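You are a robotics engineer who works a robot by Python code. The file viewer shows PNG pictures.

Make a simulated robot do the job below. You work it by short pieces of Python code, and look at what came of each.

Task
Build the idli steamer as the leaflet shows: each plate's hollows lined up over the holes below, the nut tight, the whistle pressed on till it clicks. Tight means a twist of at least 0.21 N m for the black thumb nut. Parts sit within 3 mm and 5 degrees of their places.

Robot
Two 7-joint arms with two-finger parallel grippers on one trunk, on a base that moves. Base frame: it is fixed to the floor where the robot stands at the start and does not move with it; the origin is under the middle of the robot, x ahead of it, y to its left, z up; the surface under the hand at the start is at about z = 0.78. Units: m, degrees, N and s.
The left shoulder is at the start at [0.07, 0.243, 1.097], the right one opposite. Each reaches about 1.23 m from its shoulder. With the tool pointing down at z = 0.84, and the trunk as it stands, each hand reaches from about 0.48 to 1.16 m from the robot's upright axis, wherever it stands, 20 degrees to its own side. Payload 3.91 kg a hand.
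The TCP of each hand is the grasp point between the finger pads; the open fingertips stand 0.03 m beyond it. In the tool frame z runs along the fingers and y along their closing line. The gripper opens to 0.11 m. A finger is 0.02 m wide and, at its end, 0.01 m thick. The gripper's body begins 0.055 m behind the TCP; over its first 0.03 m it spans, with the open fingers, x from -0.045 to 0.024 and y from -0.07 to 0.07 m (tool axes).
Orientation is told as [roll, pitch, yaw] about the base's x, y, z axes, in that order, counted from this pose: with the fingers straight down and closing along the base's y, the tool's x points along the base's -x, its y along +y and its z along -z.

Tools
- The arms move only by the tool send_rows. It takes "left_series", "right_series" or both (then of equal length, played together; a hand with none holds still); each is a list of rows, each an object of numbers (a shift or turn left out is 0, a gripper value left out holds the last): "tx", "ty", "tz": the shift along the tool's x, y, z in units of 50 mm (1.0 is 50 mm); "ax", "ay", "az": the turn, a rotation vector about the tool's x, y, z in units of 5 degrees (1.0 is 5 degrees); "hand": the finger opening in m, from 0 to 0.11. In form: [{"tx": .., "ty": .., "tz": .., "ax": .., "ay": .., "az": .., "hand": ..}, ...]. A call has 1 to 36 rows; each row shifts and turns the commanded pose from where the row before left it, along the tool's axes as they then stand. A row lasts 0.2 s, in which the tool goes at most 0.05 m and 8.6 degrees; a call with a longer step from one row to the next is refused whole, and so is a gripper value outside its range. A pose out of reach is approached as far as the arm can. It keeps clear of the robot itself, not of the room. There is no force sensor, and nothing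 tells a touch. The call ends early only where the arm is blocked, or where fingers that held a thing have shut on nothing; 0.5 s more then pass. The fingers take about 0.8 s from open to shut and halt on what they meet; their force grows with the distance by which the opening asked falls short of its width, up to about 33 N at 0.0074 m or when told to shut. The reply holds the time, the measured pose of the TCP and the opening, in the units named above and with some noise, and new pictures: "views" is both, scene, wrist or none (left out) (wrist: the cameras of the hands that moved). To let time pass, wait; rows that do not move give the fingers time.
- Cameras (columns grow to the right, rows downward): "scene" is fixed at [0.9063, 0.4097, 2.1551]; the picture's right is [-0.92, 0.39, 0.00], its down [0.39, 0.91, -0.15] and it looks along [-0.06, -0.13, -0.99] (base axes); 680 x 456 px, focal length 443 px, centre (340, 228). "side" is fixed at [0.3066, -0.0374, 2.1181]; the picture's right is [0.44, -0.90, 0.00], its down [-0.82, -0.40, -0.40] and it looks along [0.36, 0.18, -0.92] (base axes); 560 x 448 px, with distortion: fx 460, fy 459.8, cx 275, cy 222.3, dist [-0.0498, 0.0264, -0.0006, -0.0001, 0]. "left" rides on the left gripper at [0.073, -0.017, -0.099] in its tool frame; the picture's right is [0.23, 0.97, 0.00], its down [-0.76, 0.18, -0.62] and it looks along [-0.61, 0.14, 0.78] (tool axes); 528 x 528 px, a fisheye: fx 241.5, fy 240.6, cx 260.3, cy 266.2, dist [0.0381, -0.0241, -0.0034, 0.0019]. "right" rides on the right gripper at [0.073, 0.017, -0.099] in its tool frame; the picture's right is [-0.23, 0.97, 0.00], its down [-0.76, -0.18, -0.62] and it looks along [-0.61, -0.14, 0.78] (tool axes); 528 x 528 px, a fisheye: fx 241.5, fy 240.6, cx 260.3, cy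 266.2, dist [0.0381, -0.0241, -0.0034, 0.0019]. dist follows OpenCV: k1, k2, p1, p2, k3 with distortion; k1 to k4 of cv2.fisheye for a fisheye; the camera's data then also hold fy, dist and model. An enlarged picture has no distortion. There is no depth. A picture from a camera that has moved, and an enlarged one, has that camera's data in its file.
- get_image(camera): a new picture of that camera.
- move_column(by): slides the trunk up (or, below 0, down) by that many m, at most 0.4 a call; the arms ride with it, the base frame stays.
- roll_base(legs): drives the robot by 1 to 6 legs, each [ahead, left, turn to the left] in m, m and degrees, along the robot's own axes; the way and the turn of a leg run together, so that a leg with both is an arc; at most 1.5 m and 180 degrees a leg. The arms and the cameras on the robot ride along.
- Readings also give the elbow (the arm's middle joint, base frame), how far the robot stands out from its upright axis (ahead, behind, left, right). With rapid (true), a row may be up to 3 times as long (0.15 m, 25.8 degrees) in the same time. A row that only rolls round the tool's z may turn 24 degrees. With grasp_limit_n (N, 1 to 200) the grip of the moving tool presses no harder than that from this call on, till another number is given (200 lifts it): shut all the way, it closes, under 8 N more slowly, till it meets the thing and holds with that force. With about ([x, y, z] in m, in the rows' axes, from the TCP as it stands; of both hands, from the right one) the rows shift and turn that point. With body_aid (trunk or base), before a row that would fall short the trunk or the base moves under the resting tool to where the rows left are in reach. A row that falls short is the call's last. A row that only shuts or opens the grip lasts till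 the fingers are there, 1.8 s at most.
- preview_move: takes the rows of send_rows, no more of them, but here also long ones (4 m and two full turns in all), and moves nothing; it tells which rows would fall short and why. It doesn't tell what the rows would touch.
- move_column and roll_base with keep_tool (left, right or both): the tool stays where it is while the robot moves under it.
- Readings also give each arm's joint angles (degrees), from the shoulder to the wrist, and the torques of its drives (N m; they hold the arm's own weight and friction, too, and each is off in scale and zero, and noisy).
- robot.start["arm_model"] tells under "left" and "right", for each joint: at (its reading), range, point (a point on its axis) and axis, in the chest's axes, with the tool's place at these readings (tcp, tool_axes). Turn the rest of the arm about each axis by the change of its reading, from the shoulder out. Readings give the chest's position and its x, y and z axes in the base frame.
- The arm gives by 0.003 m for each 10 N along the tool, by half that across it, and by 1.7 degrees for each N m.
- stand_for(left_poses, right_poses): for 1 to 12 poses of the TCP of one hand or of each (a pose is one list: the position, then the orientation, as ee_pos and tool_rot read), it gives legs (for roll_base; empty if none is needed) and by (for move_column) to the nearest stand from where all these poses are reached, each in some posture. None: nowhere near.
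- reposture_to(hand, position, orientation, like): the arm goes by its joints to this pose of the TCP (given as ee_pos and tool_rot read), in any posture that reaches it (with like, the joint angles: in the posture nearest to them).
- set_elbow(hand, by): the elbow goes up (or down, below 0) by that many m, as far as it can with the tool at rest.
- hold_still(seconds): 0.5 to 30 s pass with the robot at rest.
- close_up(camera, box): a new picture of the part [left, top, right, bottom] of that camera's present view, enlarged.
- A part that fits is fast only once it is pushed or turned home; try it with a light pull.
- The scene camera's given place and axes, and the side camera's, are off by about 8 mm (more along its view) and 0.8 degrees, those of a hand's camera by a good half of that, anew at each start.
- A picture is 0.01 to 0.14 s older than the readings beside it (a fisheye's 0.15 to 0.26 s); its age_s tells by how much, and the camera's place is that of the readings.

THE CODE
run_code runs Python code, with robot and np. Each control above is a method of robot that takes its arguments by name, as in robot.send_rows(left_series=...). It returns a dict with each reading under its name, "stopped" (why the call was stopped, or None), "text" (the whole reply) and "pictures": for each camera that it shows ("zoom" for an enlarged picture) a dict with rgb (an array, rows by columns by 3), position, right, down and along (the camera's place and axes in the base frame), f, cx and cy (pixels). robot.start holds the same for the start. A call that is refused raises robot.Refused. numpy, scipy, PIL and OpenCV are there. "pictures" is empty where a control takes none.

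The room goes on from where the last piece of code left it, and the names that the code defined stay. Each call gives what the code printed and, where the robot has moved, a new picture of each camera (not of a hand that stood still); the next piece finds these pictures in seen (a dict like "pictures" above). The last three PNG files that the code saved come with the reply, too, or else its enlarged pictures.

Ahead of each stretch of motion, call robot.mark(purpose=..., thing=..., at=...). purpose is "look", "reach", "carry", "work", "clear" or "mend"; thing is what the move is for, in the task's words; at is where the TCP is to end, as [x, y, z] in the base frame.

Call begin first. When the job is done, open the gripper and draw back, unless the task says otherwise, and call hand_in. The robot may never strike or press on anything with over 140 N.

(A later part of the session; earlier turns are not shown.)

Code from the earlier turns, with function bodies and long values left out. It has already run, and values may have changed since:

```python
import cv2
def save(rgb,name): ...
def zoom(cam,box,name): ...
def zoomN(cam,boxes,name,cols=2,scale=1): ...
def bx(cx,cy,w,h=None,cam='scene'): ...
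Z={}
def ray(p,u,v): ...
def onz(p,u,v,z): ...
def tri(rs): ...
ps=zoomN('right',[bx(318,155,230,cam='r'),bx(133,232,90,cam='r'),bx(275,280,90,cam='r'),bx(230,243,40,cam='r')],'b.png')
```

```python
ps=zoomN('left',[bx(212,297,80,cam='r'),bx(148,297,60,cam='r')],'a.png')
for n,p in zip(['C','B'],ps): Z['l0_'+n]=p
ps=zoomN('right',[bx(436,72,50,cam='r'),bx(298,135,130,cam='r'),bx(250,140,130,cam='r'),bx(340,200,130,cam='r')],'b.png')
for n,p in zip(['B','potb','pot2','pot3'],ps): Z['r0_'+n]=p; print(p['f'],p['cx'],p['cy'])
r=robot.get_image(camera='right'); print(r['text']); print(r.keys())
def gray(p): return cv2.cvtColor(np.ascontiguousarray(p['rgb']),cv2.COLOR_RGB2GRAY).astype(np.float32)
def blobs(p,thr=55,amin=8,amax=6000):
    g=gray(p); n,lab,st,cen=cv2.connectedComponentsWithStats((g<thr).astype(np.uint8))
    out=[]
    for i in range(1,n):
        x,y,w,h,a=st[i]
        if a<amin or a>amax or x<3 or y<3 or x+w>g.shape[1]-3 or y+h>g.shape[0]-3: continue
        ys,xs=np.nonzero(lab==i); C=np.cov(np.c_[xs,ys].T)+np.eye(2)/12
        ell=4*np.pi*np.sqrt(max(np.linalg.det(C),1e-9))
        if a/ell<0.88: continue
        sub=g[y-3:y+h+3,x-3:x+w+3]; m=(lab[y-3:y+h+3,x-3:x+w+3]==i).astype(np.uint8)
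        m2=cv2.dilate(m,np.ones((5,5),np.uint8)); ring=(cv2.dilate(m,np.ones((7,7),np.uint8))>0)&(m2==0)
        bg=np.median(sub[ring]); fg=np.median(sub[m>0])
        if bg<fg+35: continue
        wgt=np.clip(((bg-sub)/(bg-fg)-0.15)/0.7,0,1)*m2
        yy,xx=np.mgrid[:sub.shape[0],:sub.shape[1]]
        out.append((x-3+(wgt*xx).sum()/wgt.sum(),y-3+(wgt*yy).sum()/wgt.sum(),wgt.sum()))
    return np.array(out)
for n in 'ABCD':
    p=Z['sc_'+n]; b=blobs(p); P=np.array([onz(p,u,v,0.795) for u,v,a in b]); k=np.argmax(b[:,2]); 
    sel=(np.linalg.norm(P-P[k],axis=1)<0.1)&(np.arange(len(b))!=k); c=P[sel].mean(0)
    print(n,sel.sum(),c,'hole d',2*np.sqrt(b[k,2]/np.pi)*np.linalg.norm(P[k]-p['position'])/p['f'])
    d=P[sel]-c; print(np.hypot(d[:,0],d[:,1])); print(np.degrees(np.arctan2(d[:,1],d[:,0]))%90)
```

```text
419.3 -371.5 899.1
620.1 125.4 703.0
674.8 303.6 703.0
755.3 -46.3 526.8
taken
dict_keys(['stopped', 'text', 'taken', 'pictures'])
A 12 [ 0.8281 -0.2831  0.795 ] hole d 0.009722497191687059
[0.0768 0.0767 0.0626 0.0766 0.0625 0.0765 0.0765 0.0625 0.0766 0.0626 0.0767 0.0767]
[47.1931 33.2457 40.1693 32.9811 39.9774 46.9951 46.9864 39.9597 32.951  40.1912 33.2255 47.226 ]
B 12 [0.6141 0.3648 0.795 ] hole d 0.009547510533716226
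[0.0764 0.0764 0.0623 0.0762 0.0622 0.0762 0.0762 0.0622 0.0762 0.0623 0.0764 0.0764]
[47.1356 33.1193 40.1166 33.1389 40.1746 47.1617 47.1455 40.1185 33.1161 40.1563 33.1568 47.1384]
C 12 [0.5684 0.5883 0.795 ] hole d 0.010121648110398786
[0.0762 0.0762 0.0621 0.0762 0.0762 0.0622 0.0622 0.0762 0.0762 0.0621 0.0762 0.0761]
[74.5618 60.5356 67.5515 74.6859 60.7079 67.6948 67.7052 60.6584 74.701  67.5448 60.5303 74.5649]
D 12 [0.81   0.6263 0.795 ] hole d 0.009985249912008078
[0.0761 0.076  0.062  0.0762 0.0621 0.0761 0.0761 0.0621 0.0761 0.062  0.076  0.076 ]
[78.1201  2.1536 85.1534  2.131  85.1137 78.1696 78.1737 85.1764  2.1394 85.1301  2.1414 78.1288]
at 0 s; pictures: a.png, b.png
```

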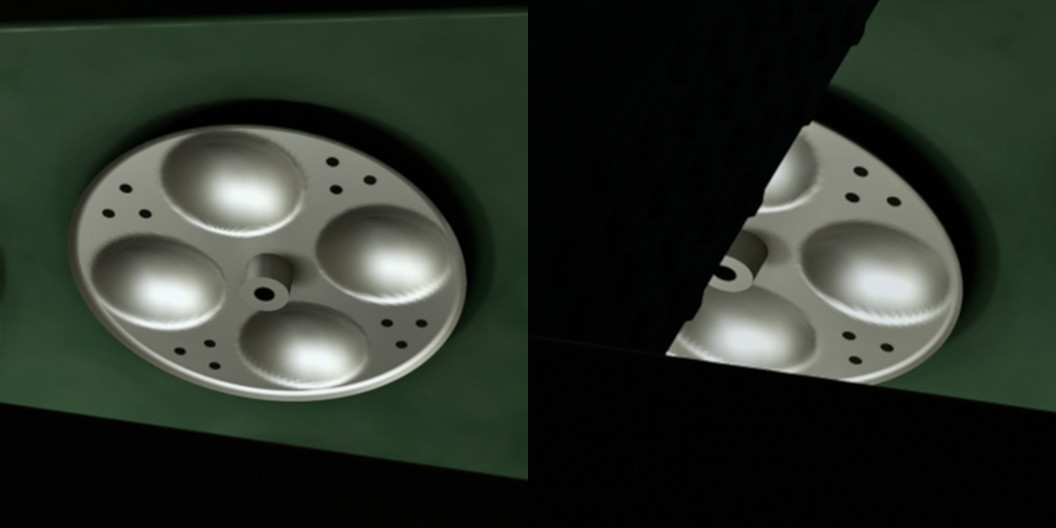

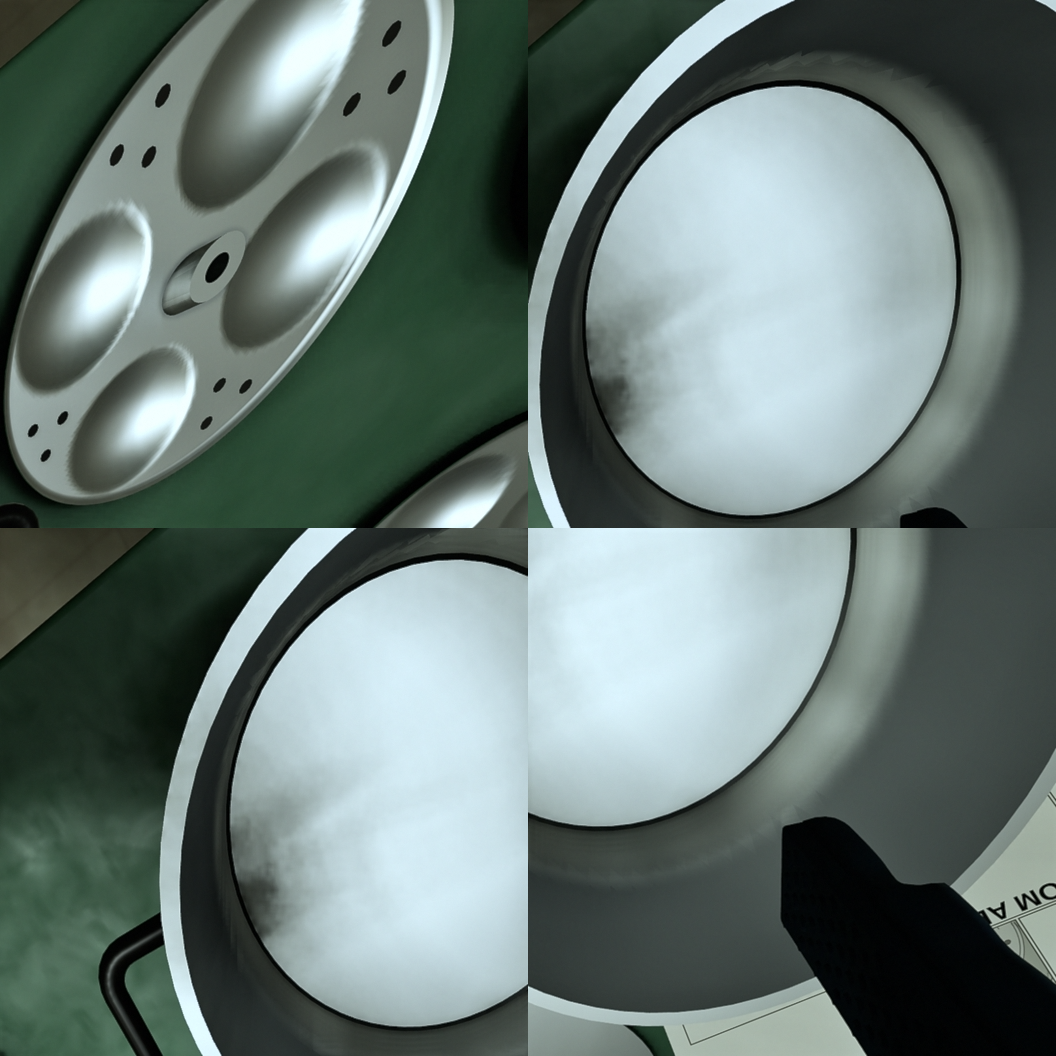

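```python
from scipy.spatial.transform import Rotation as Rot
from scipy.ndimage import map_coordinates, gaussian_filter
def rv(v): return cv2.Rodrigues(np.asarray(v,float))[0]
PAR={};PRI={};FAC={}
def par(n,x,s):
    x=np.atleast_1d(np.array(x,float)); PAR[n]=x.copy(); PRI[n]=(x.copy(),np.broadcast_to(np.array(s,float),x.shape).copy())
D=np.radians
for c in ['scene','side']: par('cam_'+c,np.zeros(6),[.006,.006,.012]+[D(.6)]*3)
for c in ['left','right']: par('cam_'+c,np.zeros(6),[.004,.004,.006]+[D(.4)]*3)
par('zero',np.zeros(6),1e-7)
def camR(p):
    R=np.c_[p['right'],p['down'],p['along']]; U,_,V=np.linalg.svd(R); return U@V
def tag(p,cam,stop=None):
    p['cam']=cam; p['R']=camR(p)
    if cam in('left','right'):
        p['stop']='st_%s_%s'%(cam,stop)
        if p['stop'] not in PAR: par(p['stop'],np.zeros(6),[.0003]*3+[D(.05)]*3)
    else: p['stop']='zero'
    return p
for k,p in Z.items(): tag(p,{'sc':'scene','si':'side','r0':'right','l0':'left'}[k[:2]],0)
def cpose(p,P=None):
    P=P or PAR; c=P['cam_'+p['cam']]; s=P[p['stop']]
    return p['position']+p['R']@c[:3]+s[:3], rv(s[3:])@p['R']@rv(c[3:])
def proj(p,X,P=None):
    o,R=cpose(p,P); q=(np.atleast_2d(X)-o)@R
    return np.c_[p['f']*q[:,0]/q[:,2]+p['cx']-.5,p['f']*q[:,1]/q[:,2]+p['cy']-.5]
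def rays(p,uv,P=None):
    o,R=cpose(p,P); uv=np.atleast_2d(np.array(uv,float))
    d=np.c_[(uv[:,0]+.5-p['cx'])/p['f'],(uv[:,1]+.5-p['cy'])/p['f'],np.ones(len(uv))]@R.T
    return o,d/np.linalg.norm(d,axis=1)[:,None]
def atz(p,uv,z,P=None):
    o,d=rays(p,uv,P); return o+d*((z-o[2])/d[:,2])[:,None]
def fpts(name,p,keys,fn,uv,sig=0.5):
    uv=np.atleast_2d(np.array(uv,float))
    FAC[name]=(['cam_'+p['cam'],p['stop']]+list(keys),lambda P:((proj(p,fn(P),P)-uv)/sig).ravel())
def fcirc(name,p,keys,fn,uv,sig=1.5):
    # fn(P)->(x,y,z,r) horizontal circle
    uv=np.array(uv,float)
    def f(P):
        x,y,z,r=fn(P); X=atz(p,uv,z,P); d=X[:,:2]-[x,y]; n=np.linalg.norm(d,axis=1); e=d/n[:,None]
        Q=np.c_[np.array([x,y])+e*r,np.full(len(e),z)]; T=np.c_[-e[:,1],e[:,0],0*n]
        q=proj(p,Q,P); t=proj(p,Q+1e-4*T,P)-q; t/=np.linalg.norm(t,axis=1)[:,None]
        w=uv-q; return (w[:,0]*t[:,1]-w[:,1]*t[:,0])/sig
    FAC[name]=(['cam_'+p['cam'],p['stop']]+list(keys),f)
COV={}
def solve(it=6,show=True,only=None):
    names=list(PAR); off={};n=0
    for k in names: off[k]=n;n+=len(PAR[k])
    for _ in range(it):
        H=np.zeros((n,n));g=np.zeros(n)
        for k in names:
            i=np.arange(len(PAR[k]))+off[k]; w=1/PRI[k][1]**2; H[i,i]+=w; g[i]+=w*(PAR[k]-PRI[k][0])
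        for fn,(keys,f) in FAC.items():
            r=f(PAR);J=[];idx=[]
            for k in dict.fromkeys(keys):
                if k=='zero': continue
                for j in range(len(PAR[k])):
                    PAR[k][j]+=1e-6; J.append((f(PAR)-r)/1e-6); PAR[k][j]-=1e-6; idx.append(off[k]+j)
            J=np.array(J).T; w=1/np.sqrt(1+(r/2)**2) if _>1 else np.ones(len(r))
            H[np.ix_(idx,idx)]+=J.T@(J*w[:,None]); g[idx]+=J.T@(r*w)
        dx=-np.linalg.solve(H,g)
        for k in names: PAR[k]+=dx[off[k]:off[k]+len(PAR[k])]
    C=np.sqrt(np.diag(np.linalg.inv(H)))
    for k in names: COV[k]=C[off[k]:off[k]+len(PAR[k])]
    if show:
        print({fn:round(float(np.sqrt(np.mean(f(PAR)**2))),2) for fn,(k,f) in FAC.items() if only is None or any(o in fn for o in only)})
def showp(*ks):
    for k in (ks or PAR): print(k,PAR[k],'+-',COV[k])
for n,(x,y,a) in dict(A=(.8281,-.2831,40.07),B=(.6141,.3648,40.14),C=(.5684,.5883,67.6),D=(.81,.6263,85.14)).items(): par('pl'+n,[x,y,D(a)],[.05,.05,.2])
par('plz',0.795,0.01); par('plg',[0.062,0.076,D(7),0.02],[.002,.002,.001,.01])
def plate_local(P):
    r1,r2,da,h=P['plg']; a=(np.arange(4)[:,None]*np.pi/2+np.array([0,-da,da])).ravel(); r=np.tile([r1,r2,r2],4)
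    return np.r_[np.c_[r*np.cos(a),r*np.sin(a),0*a],[[0,0,h]]]
def plate_pts(P,n):
    x,y,a=P['pl'+n]; return plate_local(P)@rv([0,0,a]).T+[x,y,P['plz'][0]]
def match(pred,b,tol=6,maxshift=150):
    best=None
    for i in range(len(pred)):
        for j in range(len(b)):
            s=b[j,:2]-pred[i]
            if np.linalg.norm(s)>maxshift: continue
            d=np.linalg.norm(pred[:,None]+s-b[None,:,:2],axis=2); m=d.min(1)<tol
            sc=m.sum()-d.min(1)[m].sum()/tol*.3-np.linalg.norm(s)/maxshift*.3
            if best is None or sc>best[0]: best=(sc,np.nonzero(m)[0],d.argmin(1)[m])
    return (best[1],best[2]) if best else ([],[])
def add_plate(key,n,tol=8,thr=60,maxshift=150):
    p=Z[key]; b=blobs(p,thr)
    if len(b)==0: return 0
    i,j=match(proj(p,plate_pts(PAR,n)),b,tol,maxshift)
    if len(i): fpts(key+'_pl'+n,p,['pl'+n,'plz','plg'],lambda P:plate_pts(P,n)[i],b[j,:2])
    return len(i)
L=[('sc_'+n,n) for n in 'ABCD']+[('si_B','B'),('si_D','D'),('r0_A','A'),('r0_B','B'),('l0_C','C'),('l0_B','B')]
print([add_plate(k,n) for k,n in L])
solve()
L+=[('si_A','A'),('si_C','C')]
print([add_plate(k,n,4,maxshift=15) for k,n in L])
par('rod0',[1.028,-.0065,.93],.05); par('lid0',[1.09,-.236,.85],.05); par('wh0',[.94,.73,.81],.05)
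fpts('sc_rod',Z['sc_stand'],['rod0'],lambda P:P['rod0'],[282.5,159.5],1)
fpts('si_rod',Z['si_stand'],['rod0'],lambda P:P['rod0'],[307.5,105.5],1)
fpts('sc_lid',Z['sc_lid'],['lid0'],lambda P:P['lid0'],[309,193.5],1)
fpts('si_lid',Z['si_lid'],['lid0'],lambda P:P['lid0'],[310.5,182.5],1)
fpts('sc_wh',Z['sc_wh'],['wh0'],lambda P:P['wh0'],[349,247],2)
fpts('si_wh',Z['si_wh'],['wh0'],lambda P:P['wh0'],[274,205],2)
solve(); showp()
```

```text
[13, 13, 13, 13, 13, 7, 9, 12, 12, 6]
{'sc_A_plA': 0.09, 'sc_B_plB': 0.08, 'sc_C_plC': 0.07, 'sc_D_plD': 0.07, 'si_B_plB': 0.09, 'si_D_plD': 0.1, 'r0_A_plA': 0.04, 'r0_B_plB': 0.07, 'l0_C_plC': 0.07, 'l0_B_plB': 0.08}
[13, 13, 13, 13, 13, 7, 10, 13, 13, 6, 2, 1]
{'sc_A_plA': 0.09, 'sc_B_plB': 0.08, 'sc_C_plC': 0.08, 'sc_D_plD': 0.08, 'si_B_plB': 0.06, 'si_D_plD': 0.12, 'r0_A_plA': 0.05, 'r0_B_plB': 0.08, 'l0_C_plC': 0.07, 'l0_B_plB': 0.07, 'si_A_plA': 0.06, 'si_C_plC': 0.18, 'sc_rod': 0.15, 'si_rod': 0.15, 'sc_lid': 0.08, 'si_lid': 0.08, 'sc_wh': 0.43, 'si_wh': 0.51}
cam_scene [ 0.0023  0.0014  0.0063 -0.0086 -0.0006 -0.005 ] +- [0.0036 0.0032 0.0053 0.0013 0.0016 0.0034]
cam_side [-0.0031 -0.0012 -0.0054 -0.0047  0.0009 -0.0037] +- [0.0032 0.0029 0.0054 0.0013 0.0018 0.0032]
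cam_left [-0.0002 -0.0019  0.0044  0.0031 -0.0062 -0.0015] +- [0.0032 0.003  0.0037 0.0017 0.0025 0.0028]
cam_right [-0.0021  0.003  -0.0025 -0.0039  0.0006  0.0028] +- [0.0027 0.0026 0.0036 0.0014 0.0024 0.0028]
zero [0. 0. 0. 0. 0. 0.] +- [0. 0. 0. 0. 0. 0.]
st_right_0 [ 0.     -0.      0.      0.     -0.0001 -0.    ] +- [0.0003 0.0003 0.0003 0.0009 0.0009 0.0009]
st_left_0 [-0.     -0.     -0.     -0.0001  0.     -0.    ] +- [0.0003 0.0003 0.0003 0.0009 0.0009 0.0009]
plA [ 0.8346 -0.2645  0.7043] +- [0.0038 0.0039 0.0035]
plB [0.6185 0.376  0.7064] +- [0.0029 0.0025 0.0034]
plC [0.5716 0.5981 1.1864] +- [0.003  0.0028 0.0035]
plD [0.8116 0.6374 1.4917] +- [0.0035 0.0032 0.0035]
plz [0.7958] +- [0.004]
plg [0.0618 0.0758 0.1222 0.0148] +- [0.0003 0.0004 0.0003 0.0002]
rod0 [ 1.036  -0.0035  0.9253] +- [0.0041 0.0034 0.0038]
lid0 [ 1.1019 -0.2383  0.8438] +- [0.0046 0.0042 0.0041]
wh0 [0.9431 0.7476 0.8076] +- [0.004  0.0037 0.0043]
at 0 s; pictures: none, as the robot has not moved
```

```python
def circ3(x,y,z,r,n=72,a0=0,a1=360):
    a=D(np.linspace(a0,a1,n,endpoint=False)); return np.c_[x+r*np.cos(a),y+r*np.sin(a),np.full(n,z)]
def edges(p,c,pol,w=8,n=72,a0=0,a1=360,gmin=6,img=None):
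    # pol=+1: brighter outside
    g=gaussian_filter(gray(p) if img is None else img,0.8); x,y,z,r=c
    q=proj(p,circ3(x,y,z,r,n,a0,a1)); q2=proj(p,circ3(x,y,z,r,n,a0+.1,a1+.1)); qo=proj(p,circ3(x,y,z,r*1.01,n,a0,a1))
    t=q2-q;t/=np.linalg.norm(t,axis=1)[:,None]; nn=np.c_[-t[:,1],t[:,0]]; nn*=np.sign(((qo-q)*nn).sum(1))[:,None]
    s=np.arange(-w,w+.01,.25); out=[]
    for a,b in zip(q,nn):
        pts=a+s[:,None]*b
        if pts.min()<2 or pts[:,0].max()>g.shape[1]-3 or pts[:,1].max()>g.shape[0]-3: continue
        v=map_coordinates(g,[pts[:,1],pts[:,0]],order=1); d=gaussian_filter(np.gradient(v)*4,2); d=np.abs(d) if pol==0 else d*pol
        k=d.argmax()
        if d[k]<gmin or k in(0,len(s)-1): continue
        o=.5*(d[k-1]-d[k+1])/(d[k-1]-2*d[k]+d[k+1]-1e-9)
        out.append(a+(s[k]+o*.25)*b)
    return np.array(out).reshape(-1,2)
def fit2d(X):
    A=np.c_[2*X,np.ones(len(X))]; s=np.linalg.lstsq(A,(X**2).sum(1),rcond=None)[0]; return s[:2],np.sqrt(s[2]+s[0]**2+s[1]**2)
def ransac(p,uv,z,tolpx=1.0,r0=None):
    X=atz(p,uv,z)[:,:2]; o,R=cpose(p); dep=((np.c_[X,np.full(len(X),z)]-o)@R[:,2]).mean(); tol=tolpx*dep/p['f']; rng=np.random.default_rng(0); best=None
    for _ in range(300):
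        c,r=fit2d(X[rng.choice(len(X),3,replace=False)])
        if r0 and abs(r/r0-1)>.3: continue
        m=np.abs(np.linalg.norm(X-c,axis=1)-r)<tol
        if best is None or m.sum()>best.sum(): best=m
    c,r=fit2d(X[best]); m=np.abs(np.linalg.norm(X-c,axis=1)-r)<tol
    return uv[m],c,r
EDG={}
def add_circ(key,nm,keys,fn,pol,w=10,sig=1.5,tolpx=1.0,**kw):
    p=Z[key]; c=fn(PAR); uv=edges(p,c,pol,w,**kw)
    if len(uv)<6: print(key,nm,'none'); return
    uv,cc,r=ransac(p,uv,c[2],tolpx,c[3])
    uv=edges(p,(cc[0],cc[1],c[2],r),pol,3,**kw); uv,cc,r=ransac(p,uv,c[2],tolpx,c[3])
    print(key,nm,len(uv),cc,round(r,4),'z',round(c[2],4)); EDG[(key,nm)]=uv
    fcirc(key+'_'+nm,p,keys,fn,uv,sig)
def overlay(key,circs=(),pts=()):
    p=Z[key]; im=np.ascontiguousarray(p['rgb']).copy()
    for (k,nm),uv in EDG.items():
        if k==key:
            for u,v in uv: cv2.circle(im,(int(round(u)),int(round(v))),1,(255,0,0),-1)
    for c in circs: cv2.polylines(im,[np.round(proj(p,circ3(*c))*16).astype(np.int32)],True,(0,255,255),1,cv2.LINE_AA,4)
    for X in pts:
        u,v=proj(p,X)[0]; cv2.drawMarker(im,(int(round(u)),int(round(v))),(255,255,0),cv2.MARKER_CROSS,8)
    return im
def mosaic(ims,name,cols=2):
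    h=max(i.shape[0] for i in ims); w=max(i.shape[1] for i in ims); rows=(len(ims)+cols-1)//cols
    out=np.zeros((h*rows,w*cols,3),np.uint8)
    for k,i in enumerate(ims): out[(k//cols)*h:(k//cols)*h+i.shape[0],(k%cols)*w:(k%cols)*w+i.shape[1]]=i
    save(out,name)
def tri2(l): 
    rs=[]
    for k,u,v in l:
        o,d=rays(Z[k],[u,v]); rs.append((o,d[0]))
    return tri(rs)
print(tri2([('sc_pot',343,207),('si_pot',283,190)]))
print('cone base',tri2([('sc_stand',341.5,230),('r0_stand',262.5,808-528)]))
print('cone top',tri2([('sc_stand',335.5,222.5),('r0_stand',264.5,835-528),('si_stand',261,219)]))
print('nut top',tri2([('sc_nut',337,682-456),('r0_nut',789-528,825-528)]))
for z in [.93,.95,.97,.99]:
    print(z,fit2d(atz(Z['sc_pot'],[[164,207],[521,205],[343,380]],z)[:,:2]),fit2d(atz(Z['r0_pot'],[[29,325],[165,192],[260,285],[122,446]],z)[:,:2]))
```

```text
(array([0.7364, 0.0962, 0.9541]), [0.000598843259765317, 0.0005988432597653275])
cone base (array([ 1.0361, -0.003 ,  0.7867]), [0.00015567675968885275, 0.0001556767596887908])
cone top (array([ 1.0362, -0.0031,  0.8026]), [0.0003342638805235243, 0.00035303082400819626, 0.0006422184328693666])
nut top (array([ 0.9005, -0.0668,  0.8101]), [0.0001785037058836594, 0.00017850370588367833])
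0.93 (array([0.7324, 0.089 ]), np.float64(0.1117486129901521)) (array([0.748 , 0.1046]), np.float64(0.124287535145209))
0.95 (array([0.7353, 0.0942]), np.float64(0.1099147289611634)) (array([0.7416, 0.1002]), np.float64(0.1146567537328561))
0.97 (array([0.7381, 0.0995]), np.float64(0.10808084493217578)) (array([0.7351, 0.0959]), np.float64(0.10502597232050297))
0.99 (array([0.7409, 0.1048]), np.float64(0.10624696090319177)) (array([0.7287, 0.0915]), np.float64(0.09539519090815285))
at 0 s; pictures: none, as the robot has not moved
```

```python
par('pot',[.7372,.0973],.05); par('potrim',[.962,.1088,.1018],.05); par('potbot',[.787,.098],.05)
par('standg',[.7867,.098,.022,.8026,.012],.05); par('lidrim',[.795,.11,.10],.05); par('hubr',.012,.05); par('plrim',[0.0,.089],[.01,.05])
f_ro=lambda P:(*P['pot'],P['potrim'][0],P['potrim'][1]); f_ri=lambda P:(*P['pot'],P['potrim'][0],P['potrim'][2]); f_pb=lambda P:(*P['pot'],*P['potbot'])
for k in ['sc_pot','si_pot','r0_pot']:
    add_circ(k,'ro',['pot','potrim'],f_ro,-1,7); add_circ(k,'ri',['pot','potrim'],f_ri,1,7)
for k in ['sc_pot','si_pot','r0_potb']: add_circ(k,'pb',['pot','potbot'],f_pb,-1,10)
f_sd=lambda P:(*P['rod0'][:2],*P['standg'][:2]); f_sc=lambda P:(*P['rod0'][:2],P['standg'][0],P['standg'][2]); f_st=lambda P:(*P['rod0'][:2],*P['standg'][3:5])
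for k in ['sc_stand','si_stand','r0_stand']:
    add_circ(k,'sd',['rod0','standg'],f_sd,-1,12); add_circ(k,'sc',['rod0','standg'],f_sc,1,5,n=36); add_circ(k,'st',['rod0','standg'],f_st,-1,4,n=36,tolpx=.6)
f_lo=lambda P:(*P['lid0'][:2],*P['lidrim'][:2])
for k in ['sc_lid','si_lid']: add_circ(k,'lo',['lid0','lidrim'],f_lo,-1,12)
for k,n in [('sc_A','A'),('r0_A','A'),('r0_B','B'),('l0_C','C')]:
    add_circ(k,'hub',['pl'+n,'plz','plg','hubr'],lambda P,n=n:(*P['pl'+n][:2],P['plz'][0]+P['plg'][3],P['hubr'][0]),0,4,n=36,gmin=3)
solve(); showp()
mosaic([overlay(k) for k in ['sc_pot','r0_pot','r0_stand','si_lid']],'a.png')
```

```text
sc_pot ro 65 [0.7372 0.0974] 0.1088 z 0.962
sc_pot ri 55 [0.7371 0.0974] 0.1025 z 0.962
si_pot ro 58 [0.7372 0.0973] 0.1087 z 0.962
si_pot ri 57 [0.7372 0.0972] 0.1024 z 0.962
r0_pot ro 53 [0.7373 0.0974] 0.1088 z 0.962
r0_pot ri 66 [0.7373 0.0976] 0.1025 z 0.962
sc_pot pb 35 [0.737  0.0973] 0.1019 z 0.787
si_pot pb 32 [0.7375 0.0974] 0.102 z 0.787
r0_potb pb 72 [0.7374 0.0976] 0.1021 z 0.787
sc_stand sd 62 [ 1.0361 -0.0035] 0.0969 z 0.7867
sc_stand sc 34 [ 1.0361 -0.0035] 0.0218 z 0.7867
sc_stand st 33 [ 1.0361 -0.0032] 0.0121 z 0.8026
si_stand sd 38 [ 1.0365 -0.0034] 0.0968 z 0.7867
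si_stand sc 18 [ 1.0366 -0.0034] 0.0218 z 0.7867
si_stand st 23 [ 1.0361 -0.0034] 0.012 z 0.8026
r0_stand sd 48 [ 1.0366 -0.0034] 0.0968 z 0.7867
r0_stand sc 29 [ 1.0367 -0.0034] 0.0219 z 0.7867
r0_stand st 24 [ 1.0356 -0.0033] 0.0119 z 0.8026
sc_lid lo 72 [ 1.1014 -0.2369] 0.1086 z 0.795
si_lid lo 72 [ 1.1007 -0.2374] 0.1085 z 0.795
sc_A hub 16 [ 0.8347 -0.2639] 0.0106 z 0.8105
r0_A hub 19 [ 0.8347 -0.2647] 0.0112 z 0.8105
r0_B hub 35 [0.6185 0.376 ] 0.011 z 0.8105
l0_C hub 24 [0.5717 0.5981] 0.011 z 0.8105
{'sc_A_plA': 0.1, 'sc_B_plB': 0.1, 'sc_C_plC': 0.09, 'sc_D_plD': 0.08, 'si_B_plB': 0.09, 'si_D_plD': 0.11, 'r0_A_plA': 0.07, 'r0_B_plB': 0.11, 'l0_C_plC': 0.08, 'l0_B_plB': 0.07, 'si_A_plA': 0.14, 'si_C_plC': 0.21, 'sc_rod': 0.29, 'si_rod': 0.27, 'sc_lid': 0.31, 'si_lid': 0.79, 'sc_wh': 0.44, 'si_wh': 0.53, 'sc_pot_ro': 0.11, 'sc_pot_ri': 0.11, 'si_pot_ro': 0.12, 'si_pot_ri': 0.09, 'r0_pot_ro': 0.09, 'r0_pot_ri': 0.08, 'sc_pot_pb': 0.15, 'si_pot_pb': 0.08, 'r0_potb_pb': 0.07, 'sc_stand_sd': 0.11, 'sc_stand_sc': 0.11, 'sc_stand_st': 0.11, 'si_stand_sd': 0.09, 'si_stand_sc': 0.11, 'si_stand_st': 0.1, 'r0_stand_sd': 0.09, 'r0_stand_sc': 0.13, 'r0_stand_st': 0.19, 'sc_lid_lo': 0.11, 'si_lid_lo': 0.12, 'sc_A_hub': 0.26, 'r0_A_hub': 0.26, 'r0_B_hub': 0.15, 'l0_C_hub': 0.18}
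cam_scene [ 0.0023  0.0012  0.006  -0.0088 -0.0008 -0.0051] +- [0.0033 0.0029 0.0053 0.0007 0.0008 0.0034]
cam_side [-0.0036 -0.0012 -0.0054 -0.0045  0.0013 -0.0039] +- [0.0029 0.0026 0.0054 0.0007 0.0014 0.0031]
cam_left [-0.0002 -0.0019  0.0045  0.0031 -0.006  -0.0016] +- [0.0032 0.003  0.0036 0.0017 0.0025 0.0028]
cam_right [-0.0022  0.003  -0.0024 -0.0045  0.001   0.0029] +- [0.0027 0.0026 0.0035 0.0011 0.0023 0.0028]
zero [0. 0. 0. 0. 0. 0.] +- [0. 0. 0. 0. 0. 0.]
st_right_0 [ 0.     -0.      0.      0.     -0.0001 -0.    ] +- [0.0003 0.0003 0.0003 0.0009 0.0009 0.0009]
st_left_0 [-0.     -0.     -0.     -0.0001  0.     -0.    ] +- [0.0003 0.0003 0.0003 0.0009 0.0009 0.0009]
plA [ 0.835  -0.2645  0.7043] +- [0.0037 0.0038 0.0035]
plB [0.6187 0.3761 0.7067] +- [0.0028 0.0025 0.0034]
plC [0.5718 0.5982 1.1866] +- [0.003  0.0028 0.0034]
plD [0.8119 0.6375 1.4918] +- [0.0034 0.0031 0.0035]
plz [0.7956] +- [0.0039]
plg [0.0618 0.0758 0.1222 0.0148] +- [0.0003 0.0004 0.0003 0.0001]
rod0 [ 1.0365 -0.0033  0.9253] +- [0.004  0.0034 0.0037]
lid0 [ 1.1021 -0.2376  0.8448] +- [0.0044 0.0041 0.0039]
wh0 [0.9435 0.7478 0.8074] +- [0.0039 0.0037 0.0042]
pot [0.7375 0.0974] +- [0.003  0.0027]
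potrim [0.962  0.1088 0.1025] +- [0.0035 0.0005 0.0005]
potbot [0.7884 0.1018] +- [0.004  0.0005]
standg [0.7874 0.0968 0.0218 0.8023 0.012 ] +- [0.0039 0.0005 0.0001 0.0039 0.0001]
lidrim [0.7935 0.1087 0.1   ] +- [0.0039 0.0005 0.05  ]
hubr [0.011] +- [0.0001]
plrim [0.    0.089] +- [0.01 0.05]
at 0 s; pictures: a.png
```

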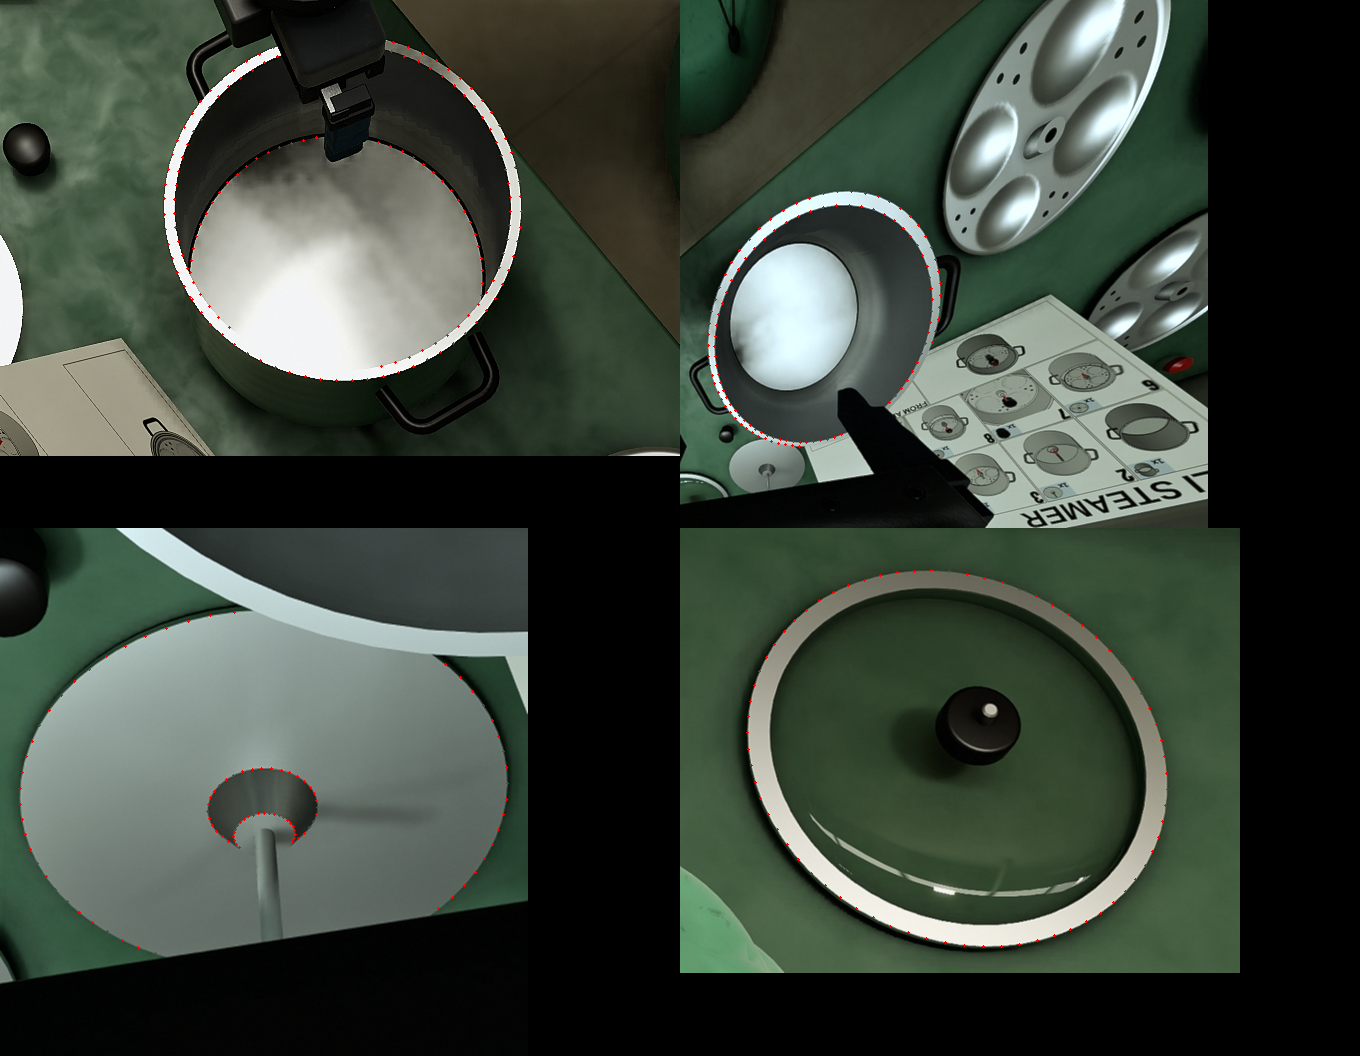

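```python
def cu(cam,c,w,key,stop=None):
    p=robot.close_up(camera=cam,box=bx(c[0],c[1],w,cam=cam))['pictures']['zoom']; Z[key]=tag(p,cam,stop); return p
def gam(im,g=.45): return (255*(im/255.)**g).astype(np.uint8)
a=cu('right',(168,255),60,'r0_f1',0); b=cu('right',(366,215),60,'r0_f2',0); c=cu('left',(158,222),60,'l0_f1',0); d=cu('left',(357,265),60,'l0_f2',0)
mosaic([gam(p['rgb']) for p in (a,b,c,d)],'a.png')
for p in (a,b,c,d): print(p['position'],p['f'],p['cx'],p['cy'])
a=cu('scene',(350,105),112,'sc_g'); b=cu('side',(332,212),90,'si_g')
c=cu('scene',(320,260),240,'sc_lf'); d=cu('side',(265,165),160,'si_lf')
mosaic([gam(a['rgb'],.6),gam(b['rgb'],.6),c['rgb'],d['rgb']],'b.png')
Z['sc0']=tag(dict(robot.start['pictures']['scene']),'scene')
print('table corners',atz(Z['sc0'],[[525,311],[374,438],[133,121],[279,15]],.784))
```

```text
[0.6646 0.0506 1.1843] 1808.5 1004.0 356.9
[0.6646 0.0506 1.1843] 1622.7 -525.6 653.6
[0.0563 0.628  1.2699] 1666.1 1040.8 607.0
[0.0563 0.628  1.2699] 1795.5 -507.2 273.8
table corners [[ 0.4121  0.6911  0.784 ]
 [ 0.9792  0.8479  0.784 ]
 [ 1.3092 -0.3398  0.784 ]
 [ 0.7393 -0.4999  0.784 ]]
at 0 s; pictures: a.png, b.png
```

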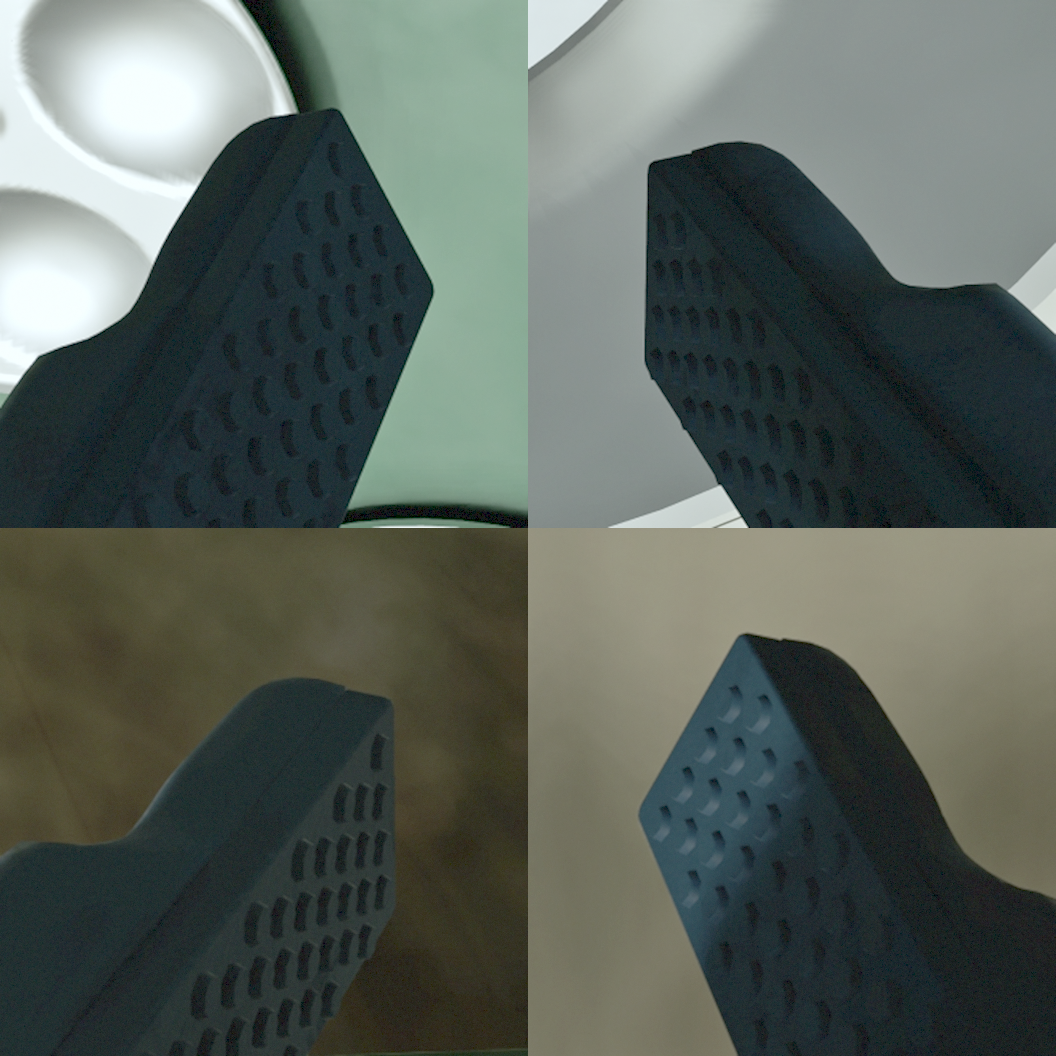

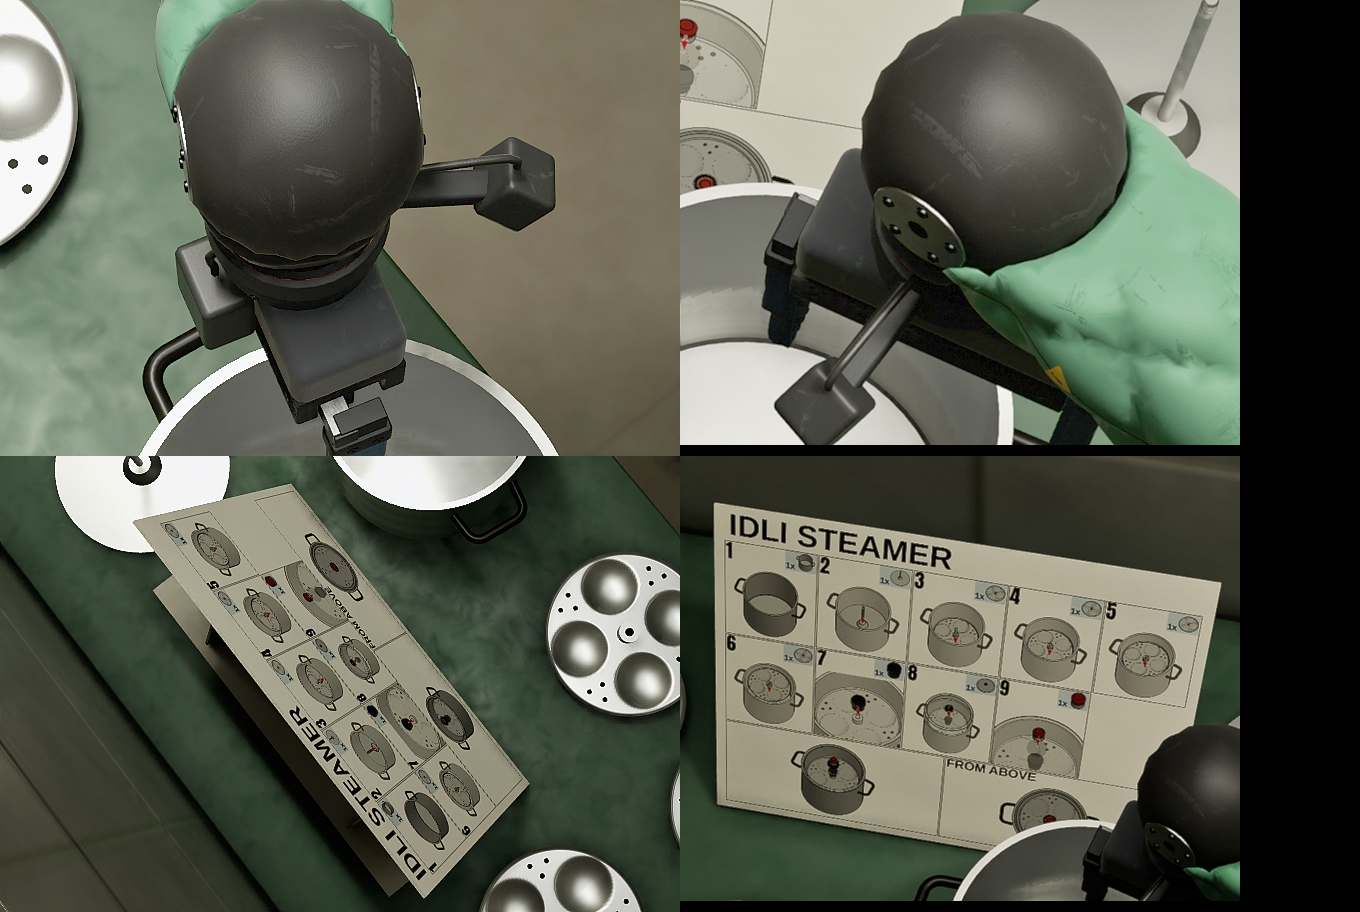

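```python
def nomcam(h):
    s=1 if h=='right' else -1; az=D(13.13); el=D(51.5)
    al=np.array([-np.cos(az)*np.cos(el),-s*np.sin(az)*np.cos(el),np.sin(el)]); ri=np.array([-s*np.sin(az),np.cos(az),0]); return np.array([.075*np.cos(az),s*.075*np.sin(az),-.099]),np.c_[ri,np.cross(al,ri),al]
R0=np.diag([-1.,1,-1])
def rpy2R(r): return Rot.from_euler('xyz',r,degrees=True).as_matrix()@R0
def R2rpy(R): return Rot.from_matrix(R@R0.T).as_euler('xyz',degrees=True)
def toolpose(p):
    t,Rc=nomcam(p['cam']); R=p['R']@Rc.T; return p['position']-R@t,R
for k in ['r0_f1','l0_f1']: t,R=toolpose(Z[k]); print(t,R2rpy(R))
par('fing',[.01,.055,.03],[.002,.0005,.0007])
def add_fing(key,sy,uv,half=None):
    t,R=toolpose(Z[key])
    fpts(key+'_fing',Z[key],['fing'],lambda P:np.array([[sx*P['fing'][0],sy*(P['fing'][1]+(0 if half is None else half-.055)),P['fing'][2]] for sx in (1,-1)])@R.T+t,uv,2.)
add_fing('r0_f1',-1,[[336,107],[435,291]]); add_fing('r0_f2',1,[[120.5,163],[116.5,364]])
add_fing('l0_f1',-1,[[393,172],[395.5,382]]); add_fing('l0_f2',1,[[214,104],[109,284]])
solve(only=['fing']); showp()
print('leaflet top left',tri2([('sc_lf',425,898-456),('si_lf',714-680,503-456)]))
print('leaflet top right',tri2([('sc_lf',134,521-456),('si_lf',1221-680,582-456)]))
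print('leaflet bot left',tri2([('sc_lf',529,783-456),('si_lf',717-680,804-456)]))
print('bot right',atz(Z['sc_lf'],[292,484-456],.79),'base',atz(Z['sc_lf'],[[153,589-456],[391,896-456]],.785))
print('handles',atz(Z['si_pot'],[[48,178],[75,105],[513,235],[492,310]],.945))
print('cam cube',tri2([('sc_g',514,184),('si_g',824-680,400)]))
```

```text
[0.7376 0.0334 1.0853] [-0.0778 -0.0036 -0.0202]
[0.1294 0.6449 1.1709] [-0.0654 -0.0205 -0.0218]
{'r0_f1_fing': 0.47, 'r0_f2_fing': 0.35, 'l0_f1_fing': 0.35, 'l0_f2_fing': 0.49}
cam_scene [ 0.0026  0.0027  0.0093 -0.0089 -0.001  -0.0071] +- [0.0011 0.001  0.0012 0.0007 0.0007 0.0008]
cam_side [-0.0029 -0.0001 -0.002  -0.0044  0.0004 -0.0058] +- [0.0008 0.001  0.0013 0.0007 0.0006 0.0008]
cam_left [-0.0012 -0.0047  0.006   0.0039 -0.0033 -0.0029] +- [0.0003 0.0005 0.0013 0.0012 0.0012 0.0011]
cam_right [-0.0017  0.0008  0.0012 -0.0045  0.0023  0.0014] +- [0.0003 0.0006 0.0013 0.0011 0.0011 0.0011]
zero [0. 0. 0. 0. 0. 0.] +- [0. 0. 0. 0. 0. 0.]
st_right_0 [ 0.     -0.      0.      0.     -0.0001  0.    ] +- [0.0003 0.0003 0.0003 0.0009 0.0009 0.0009]
st_left_0 [-0.     -0.     -0.     -0.0001  0.      0.    ] +- [0.0003 0.0003 0.0003 0.0009 0.0009 0.0009]
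plA [ 0.8364 -0.2639  0.7064] +- [0.0007 0.0004 0.0011]
plB [0.6187 0.3767 0.7089] +- [0.0007 0.0003 0.0009]
plC [0.5713 0.5989 1.1888] +- [0.0008 0.0004 0.001 ]
plD [0.8115 0.6387 1.4938] +- [0.0009 0.0004 0.0012]
plz [0.7912] +- [0.0014]
plg [0.0619 0.0758 0.1222 0.0148] +- [0.0001 0.0001 0.0003 0.0001]
rod0 [ 1.0375 -0.0021  0.9209] +- [0.0008 0.0004 0.0015]
lid0 [ 1.1036 -0.2364  0.8405] +- [0.0008 0.0006 0.0016]
wh0 [0.9429 0.7493 0.803 ] +- [0.0011 0.0008 0.002 ]
pot [0.7381 0.0981] +- [0.0007 0.0002]
potrim [0.9577 0.1088 0.1025] +- [0.0013 0.0001 0.0001]
potbot [0.784  0.1018] +- [0.0015 0.0002]
standg [0.7829 0.0968 0.0219 0.7979 0.012 ] +- [0.0014 0.0001 0.0001 0.0014 0.0001]
lidrim [0.7891 0.1087 0.1   ] +- [0.0014 0.0001 0.05  ]
hubr [0.011] +- [0.0001]
plrim [0.    0.089] +- [0.01 0.05]
fing [0.0095 0.0551 0.0298] +- [0.0001 0.0005 0.0007]
leaflet top left (array([0.9252, 0.5248, 1.041 ]), [0.000386787766811564, 0.0003867877668114993])
leaflet top right (array([1.037 , 0.1209, 1.0438]), [0.0006635026937534594, 0.0006635026937535348])
leaflet bot left (array([0.7799, 0.4837, 0.7828]), [1.0888122922454574e-05, 1.0888122922472504e-05])
bot right [[0.8913 0.0831 0.79  ]] base [[1.0758 0.1319 0.785 ]
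 [0.9622 0.5355 0.785 ]]
handles [[ 0.6846  0.225   0.945 ]
 [ 0.7336  0.2322  0.945 ]
 [ 0.7736 -0.0357  0.945 ]
 [ 0.7257 -0.0424  0.945 ]]
cam cube (array([0.6589, 0.0529, 1.1997]), [0.00014720221916236743, 0.00014720221916219371])
at 0 s; pictures: none, as the robot has not moved
```

```python
from scipy.spatial.transform import Slerp
STOP=[0]
def pose(h):
    p=robot.get_image(camera=h)['pictures'][h]; p['cam']=h; p['R']=camR(p); return toolpose(p)
def Ry(yaw): return rpy2R([0,0,yaw])
def rows_from(p0,Ra,poses,hands=None):
    rows=[];p=p0;R=Ra
    for i,(q,Q) in enumerate(poses):
        t=R.T@(q-p)/.05; a=np.degrees(Rot.from_matrix(R.T@Q).as_rotvec())/5
        r=dict(zip(['tx','ty','tz','ax','ay','az'],[round(float(x),5) for x in (*t,*a)]))
        if hands is not None and hands[i] is not None: r['hand']=round(float(hands[i]),4)
        rows.append(r);p,R=q,Q
    return rows
def smooth(pts,blend):
    pts=[np.array(p,float) for p in pts]; out=[pts[0]]; blend=np.broadcast_to(blend,(max(len(pts)-2,0),))
    for i in range(1,len(pts)-1):
        a,b,c=pts[i-1:i+2]; la=np.linalg.norm(a-b); lc=np.linalg.norm(c-b)
        u=b+(a-b)/la*min(blend[i-1],la*(.5 if i>1 else 1)); v=b+(c-b)/lc*min(blend[i-1],lc*(.5 if i<len(pts)-2 else 1))
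        for s in np.linspace(0,1,15): out.append((1-s)**2*u+2*s*(1-s)*b+s*s*v)
    out.append(pts[-1]); return np.array(out)
def plan(p0,Ra,pts,R1=None,step=.035,blend=.05,rot=(0,1),hand=None,hspan=(0,.7),ramp=2.5,rstep=7.5):
    R1=Ra if R1 is None else R1; C=smooth([p0]+list(pts),blend); s=np.r_[0,np.cumsum(np.linalg.norm(np.diff(C,axis=0),axis=1))]; L=s[-1]
    w=Rot.from_matrix(Ra.T@R1).as_rotvec(); ang=np.degrees(np.linalg.norm(w))
    for n in range(1,200):
        k=np.arange(n)+.5; v=np.minimum(1,np.minimum((k+.3)/ramp,(n-k+.1)/ramp)); u=np.cumsum(v)/v.sum()
        ur=np.clip((u-rot[0])/(rot[1]-rot[0]),0,1)
        if np.diff(np.r_[0,u]).max()*L<=step and np.diff(np.r_[0,ur]).max()*ang<=rstep: break
    poses=[(np.array([np.interp(x*L,s,C[:,j]) for j in range(3)]),Ra@rv(w*y)) for x,y in zip(u,ur)]
    hands=None
    if hand is not None: hands=[hand if x>=hspan[0] else None for x in u]
    return poses,hands
LAST={}
def brief(r,hs):
    print('t',r['t'],'stopped',r['stopped'],'trunk',r['trunk travel left (down, up)'],'base',r['robot x, y, heading'])
    for h in hs:
        p,R=pose(h); print(h,'pose',p,R2rpy(R).round(2),'read',r[h+'_ee_pos'],r[h+'_tool_rot'],'open',r[h+'_opening']); print('  q',r[h+'_joint angles'],'tau',r[h+'_joint torques'],'elbow',r[h+'_elbow'])
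def send(series,quiet=False,**kw):
    r=robot.send_rows(**{h+'_series':v for h,v in series.items()},**kw); STOP[0]+=1; LAST.clear(); LAST.update(r)
    if not quiet: brief(r,list(series))
    if r['stopped']: print(r['text'])
    return r
def mkrows(h,pts,R1=None,start=None,**kw):
    p0,Ra=start or pose(h); poses,hands=plan(p0,Ra,pts,R1,**kw); return rows_from(p0,Ra,poses,hands)
def go(h,pts,R1=None,opts={},**kw): return send({h:mkrows(h,pts,R1,**kw)},**opts)
def prev(h,poses):
    p0,Ra=pose(h); r=robot.preview_move(**{h+'_series':rows_from(p0,Ra,[(np.array(p,float),Ry(y)) for p,y in poses])}); print(r['text']); return r
r=prev('right',[([1.0375,-.002,.98],0),([1.0375,-.002,.915],0),([1.02,-.02,1.0],0),([.97,-.03,1.12],0),([.738,.098,1.12],0),([.738,.098,.92],0)]); print(r.keys())
r=prev('right',[([1.07,-.236,.93],0),([1.1036,-.2364,.89],0),([1.1036,-.2364,.84],0)])
r=prev('left',[([.5,.45,1.0],0),([.6187,.3767,.83],0),([.6187,.3767,1.05],0),([.738,.098,1.05],-32),([.738,.098,.87],-32)])
r=prev('left',[([.5,.55,1.0],0),([.943,.749,.9],0),([.943,.749,.815],0)])
print(robot.stand_for(left_poses=[[.943,.749,.815,0,0,0],[.738,.098,.87,0,0,0],[.571,.599,.82,0,0,0]],right_poses=[[1.1036,-.2364,.84,0,0,0],[1.1036,-.2364,.89,0,0,0],[.738,.098,.87,0,0,0]])['text'])
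```

```text
every row is in reach
dict_keys(['stopped', 'text', 'every row is in reach', 'pictures'])
every row is in reach
left hand would fall short: row 1, 2, 3, 4, 5 (row 1: the arm would meet the robot's body; short by 0.102 m and 0.0 degrees; the last pose is in reach with the trunk moved by 0.05 m; with body_aid the robot looks for a place from which the rows are in reach)
every row is in reach
legs: [[0.225, 0.0, 0.0]]
by: 0.0
at 0 s; pictures: scene, side
```

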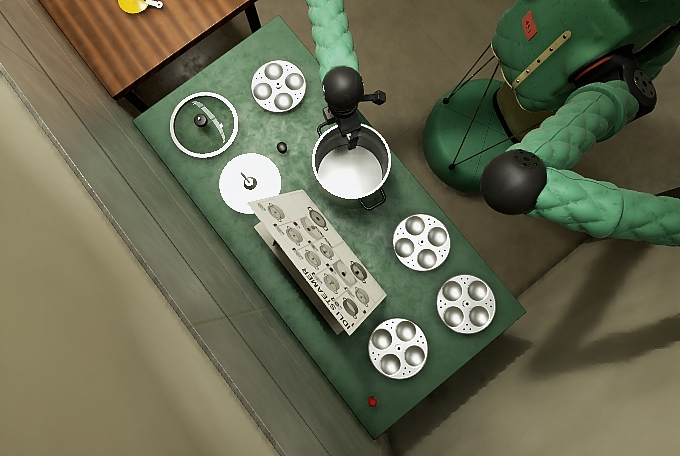

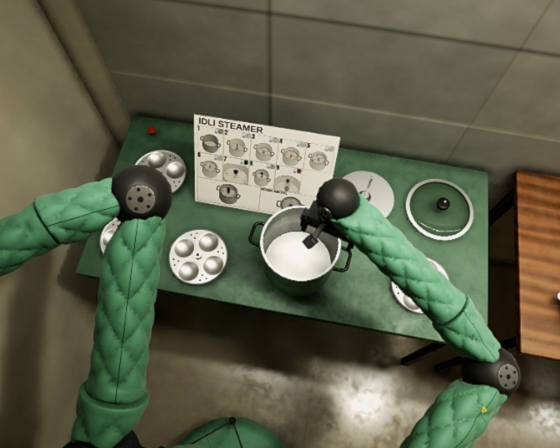

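```python
g=np.array([*PAR['rod0'][:2],0.915])
robot.mark(purpose='reach',thing='stand with the rod',at=g.tolist())
r=go('right',[[1.0,-.004,1.035],[g[0],g[1],.99],g],Ry(0),hand=.04,hspan=(.1,1),step=.04)
a=cu('right',(262,245),110,'r1_rod',STOP[0]); b=cu('right',(275,150),200,'r1_stand',STOP[0]); c=cu('right',(215,75),60,'r1_nut',STOP[0]);d=cu('right',(75,235),70,'r1_lid',STOP[0])
mosaic([overlay(k,[f_sd(PAR),f_sc(PAR),f_st(PAR)],[PAR['rod0'],PAR['lid0']]) for k in ['r1_rod','r1_stand','r1_nut','r1_lid']],'a.png')
```

```text
t 3.7 stopped None trunk [-0.542, 0.398] base [-0.0027, 0.0011, 0.1]
right pose [ 1.0363 -0.0056  0.9169] [ 0.01 -0.19 -0.05] read [1.0385, -0.0042, 0.9172] [0.1, -0.1, 0.0] open 0.0403
  q [90.0, 8.5, -86.7, 46.5, -92.5, 91.7, -142.0] tau [53.28, 5.03, 12.45, 1.69, -0.03, 1.09, 0.56] elbow [0.6105, -0.2849, 1.0982]
at 4 s; pictures: scene, right, side, a.png
```

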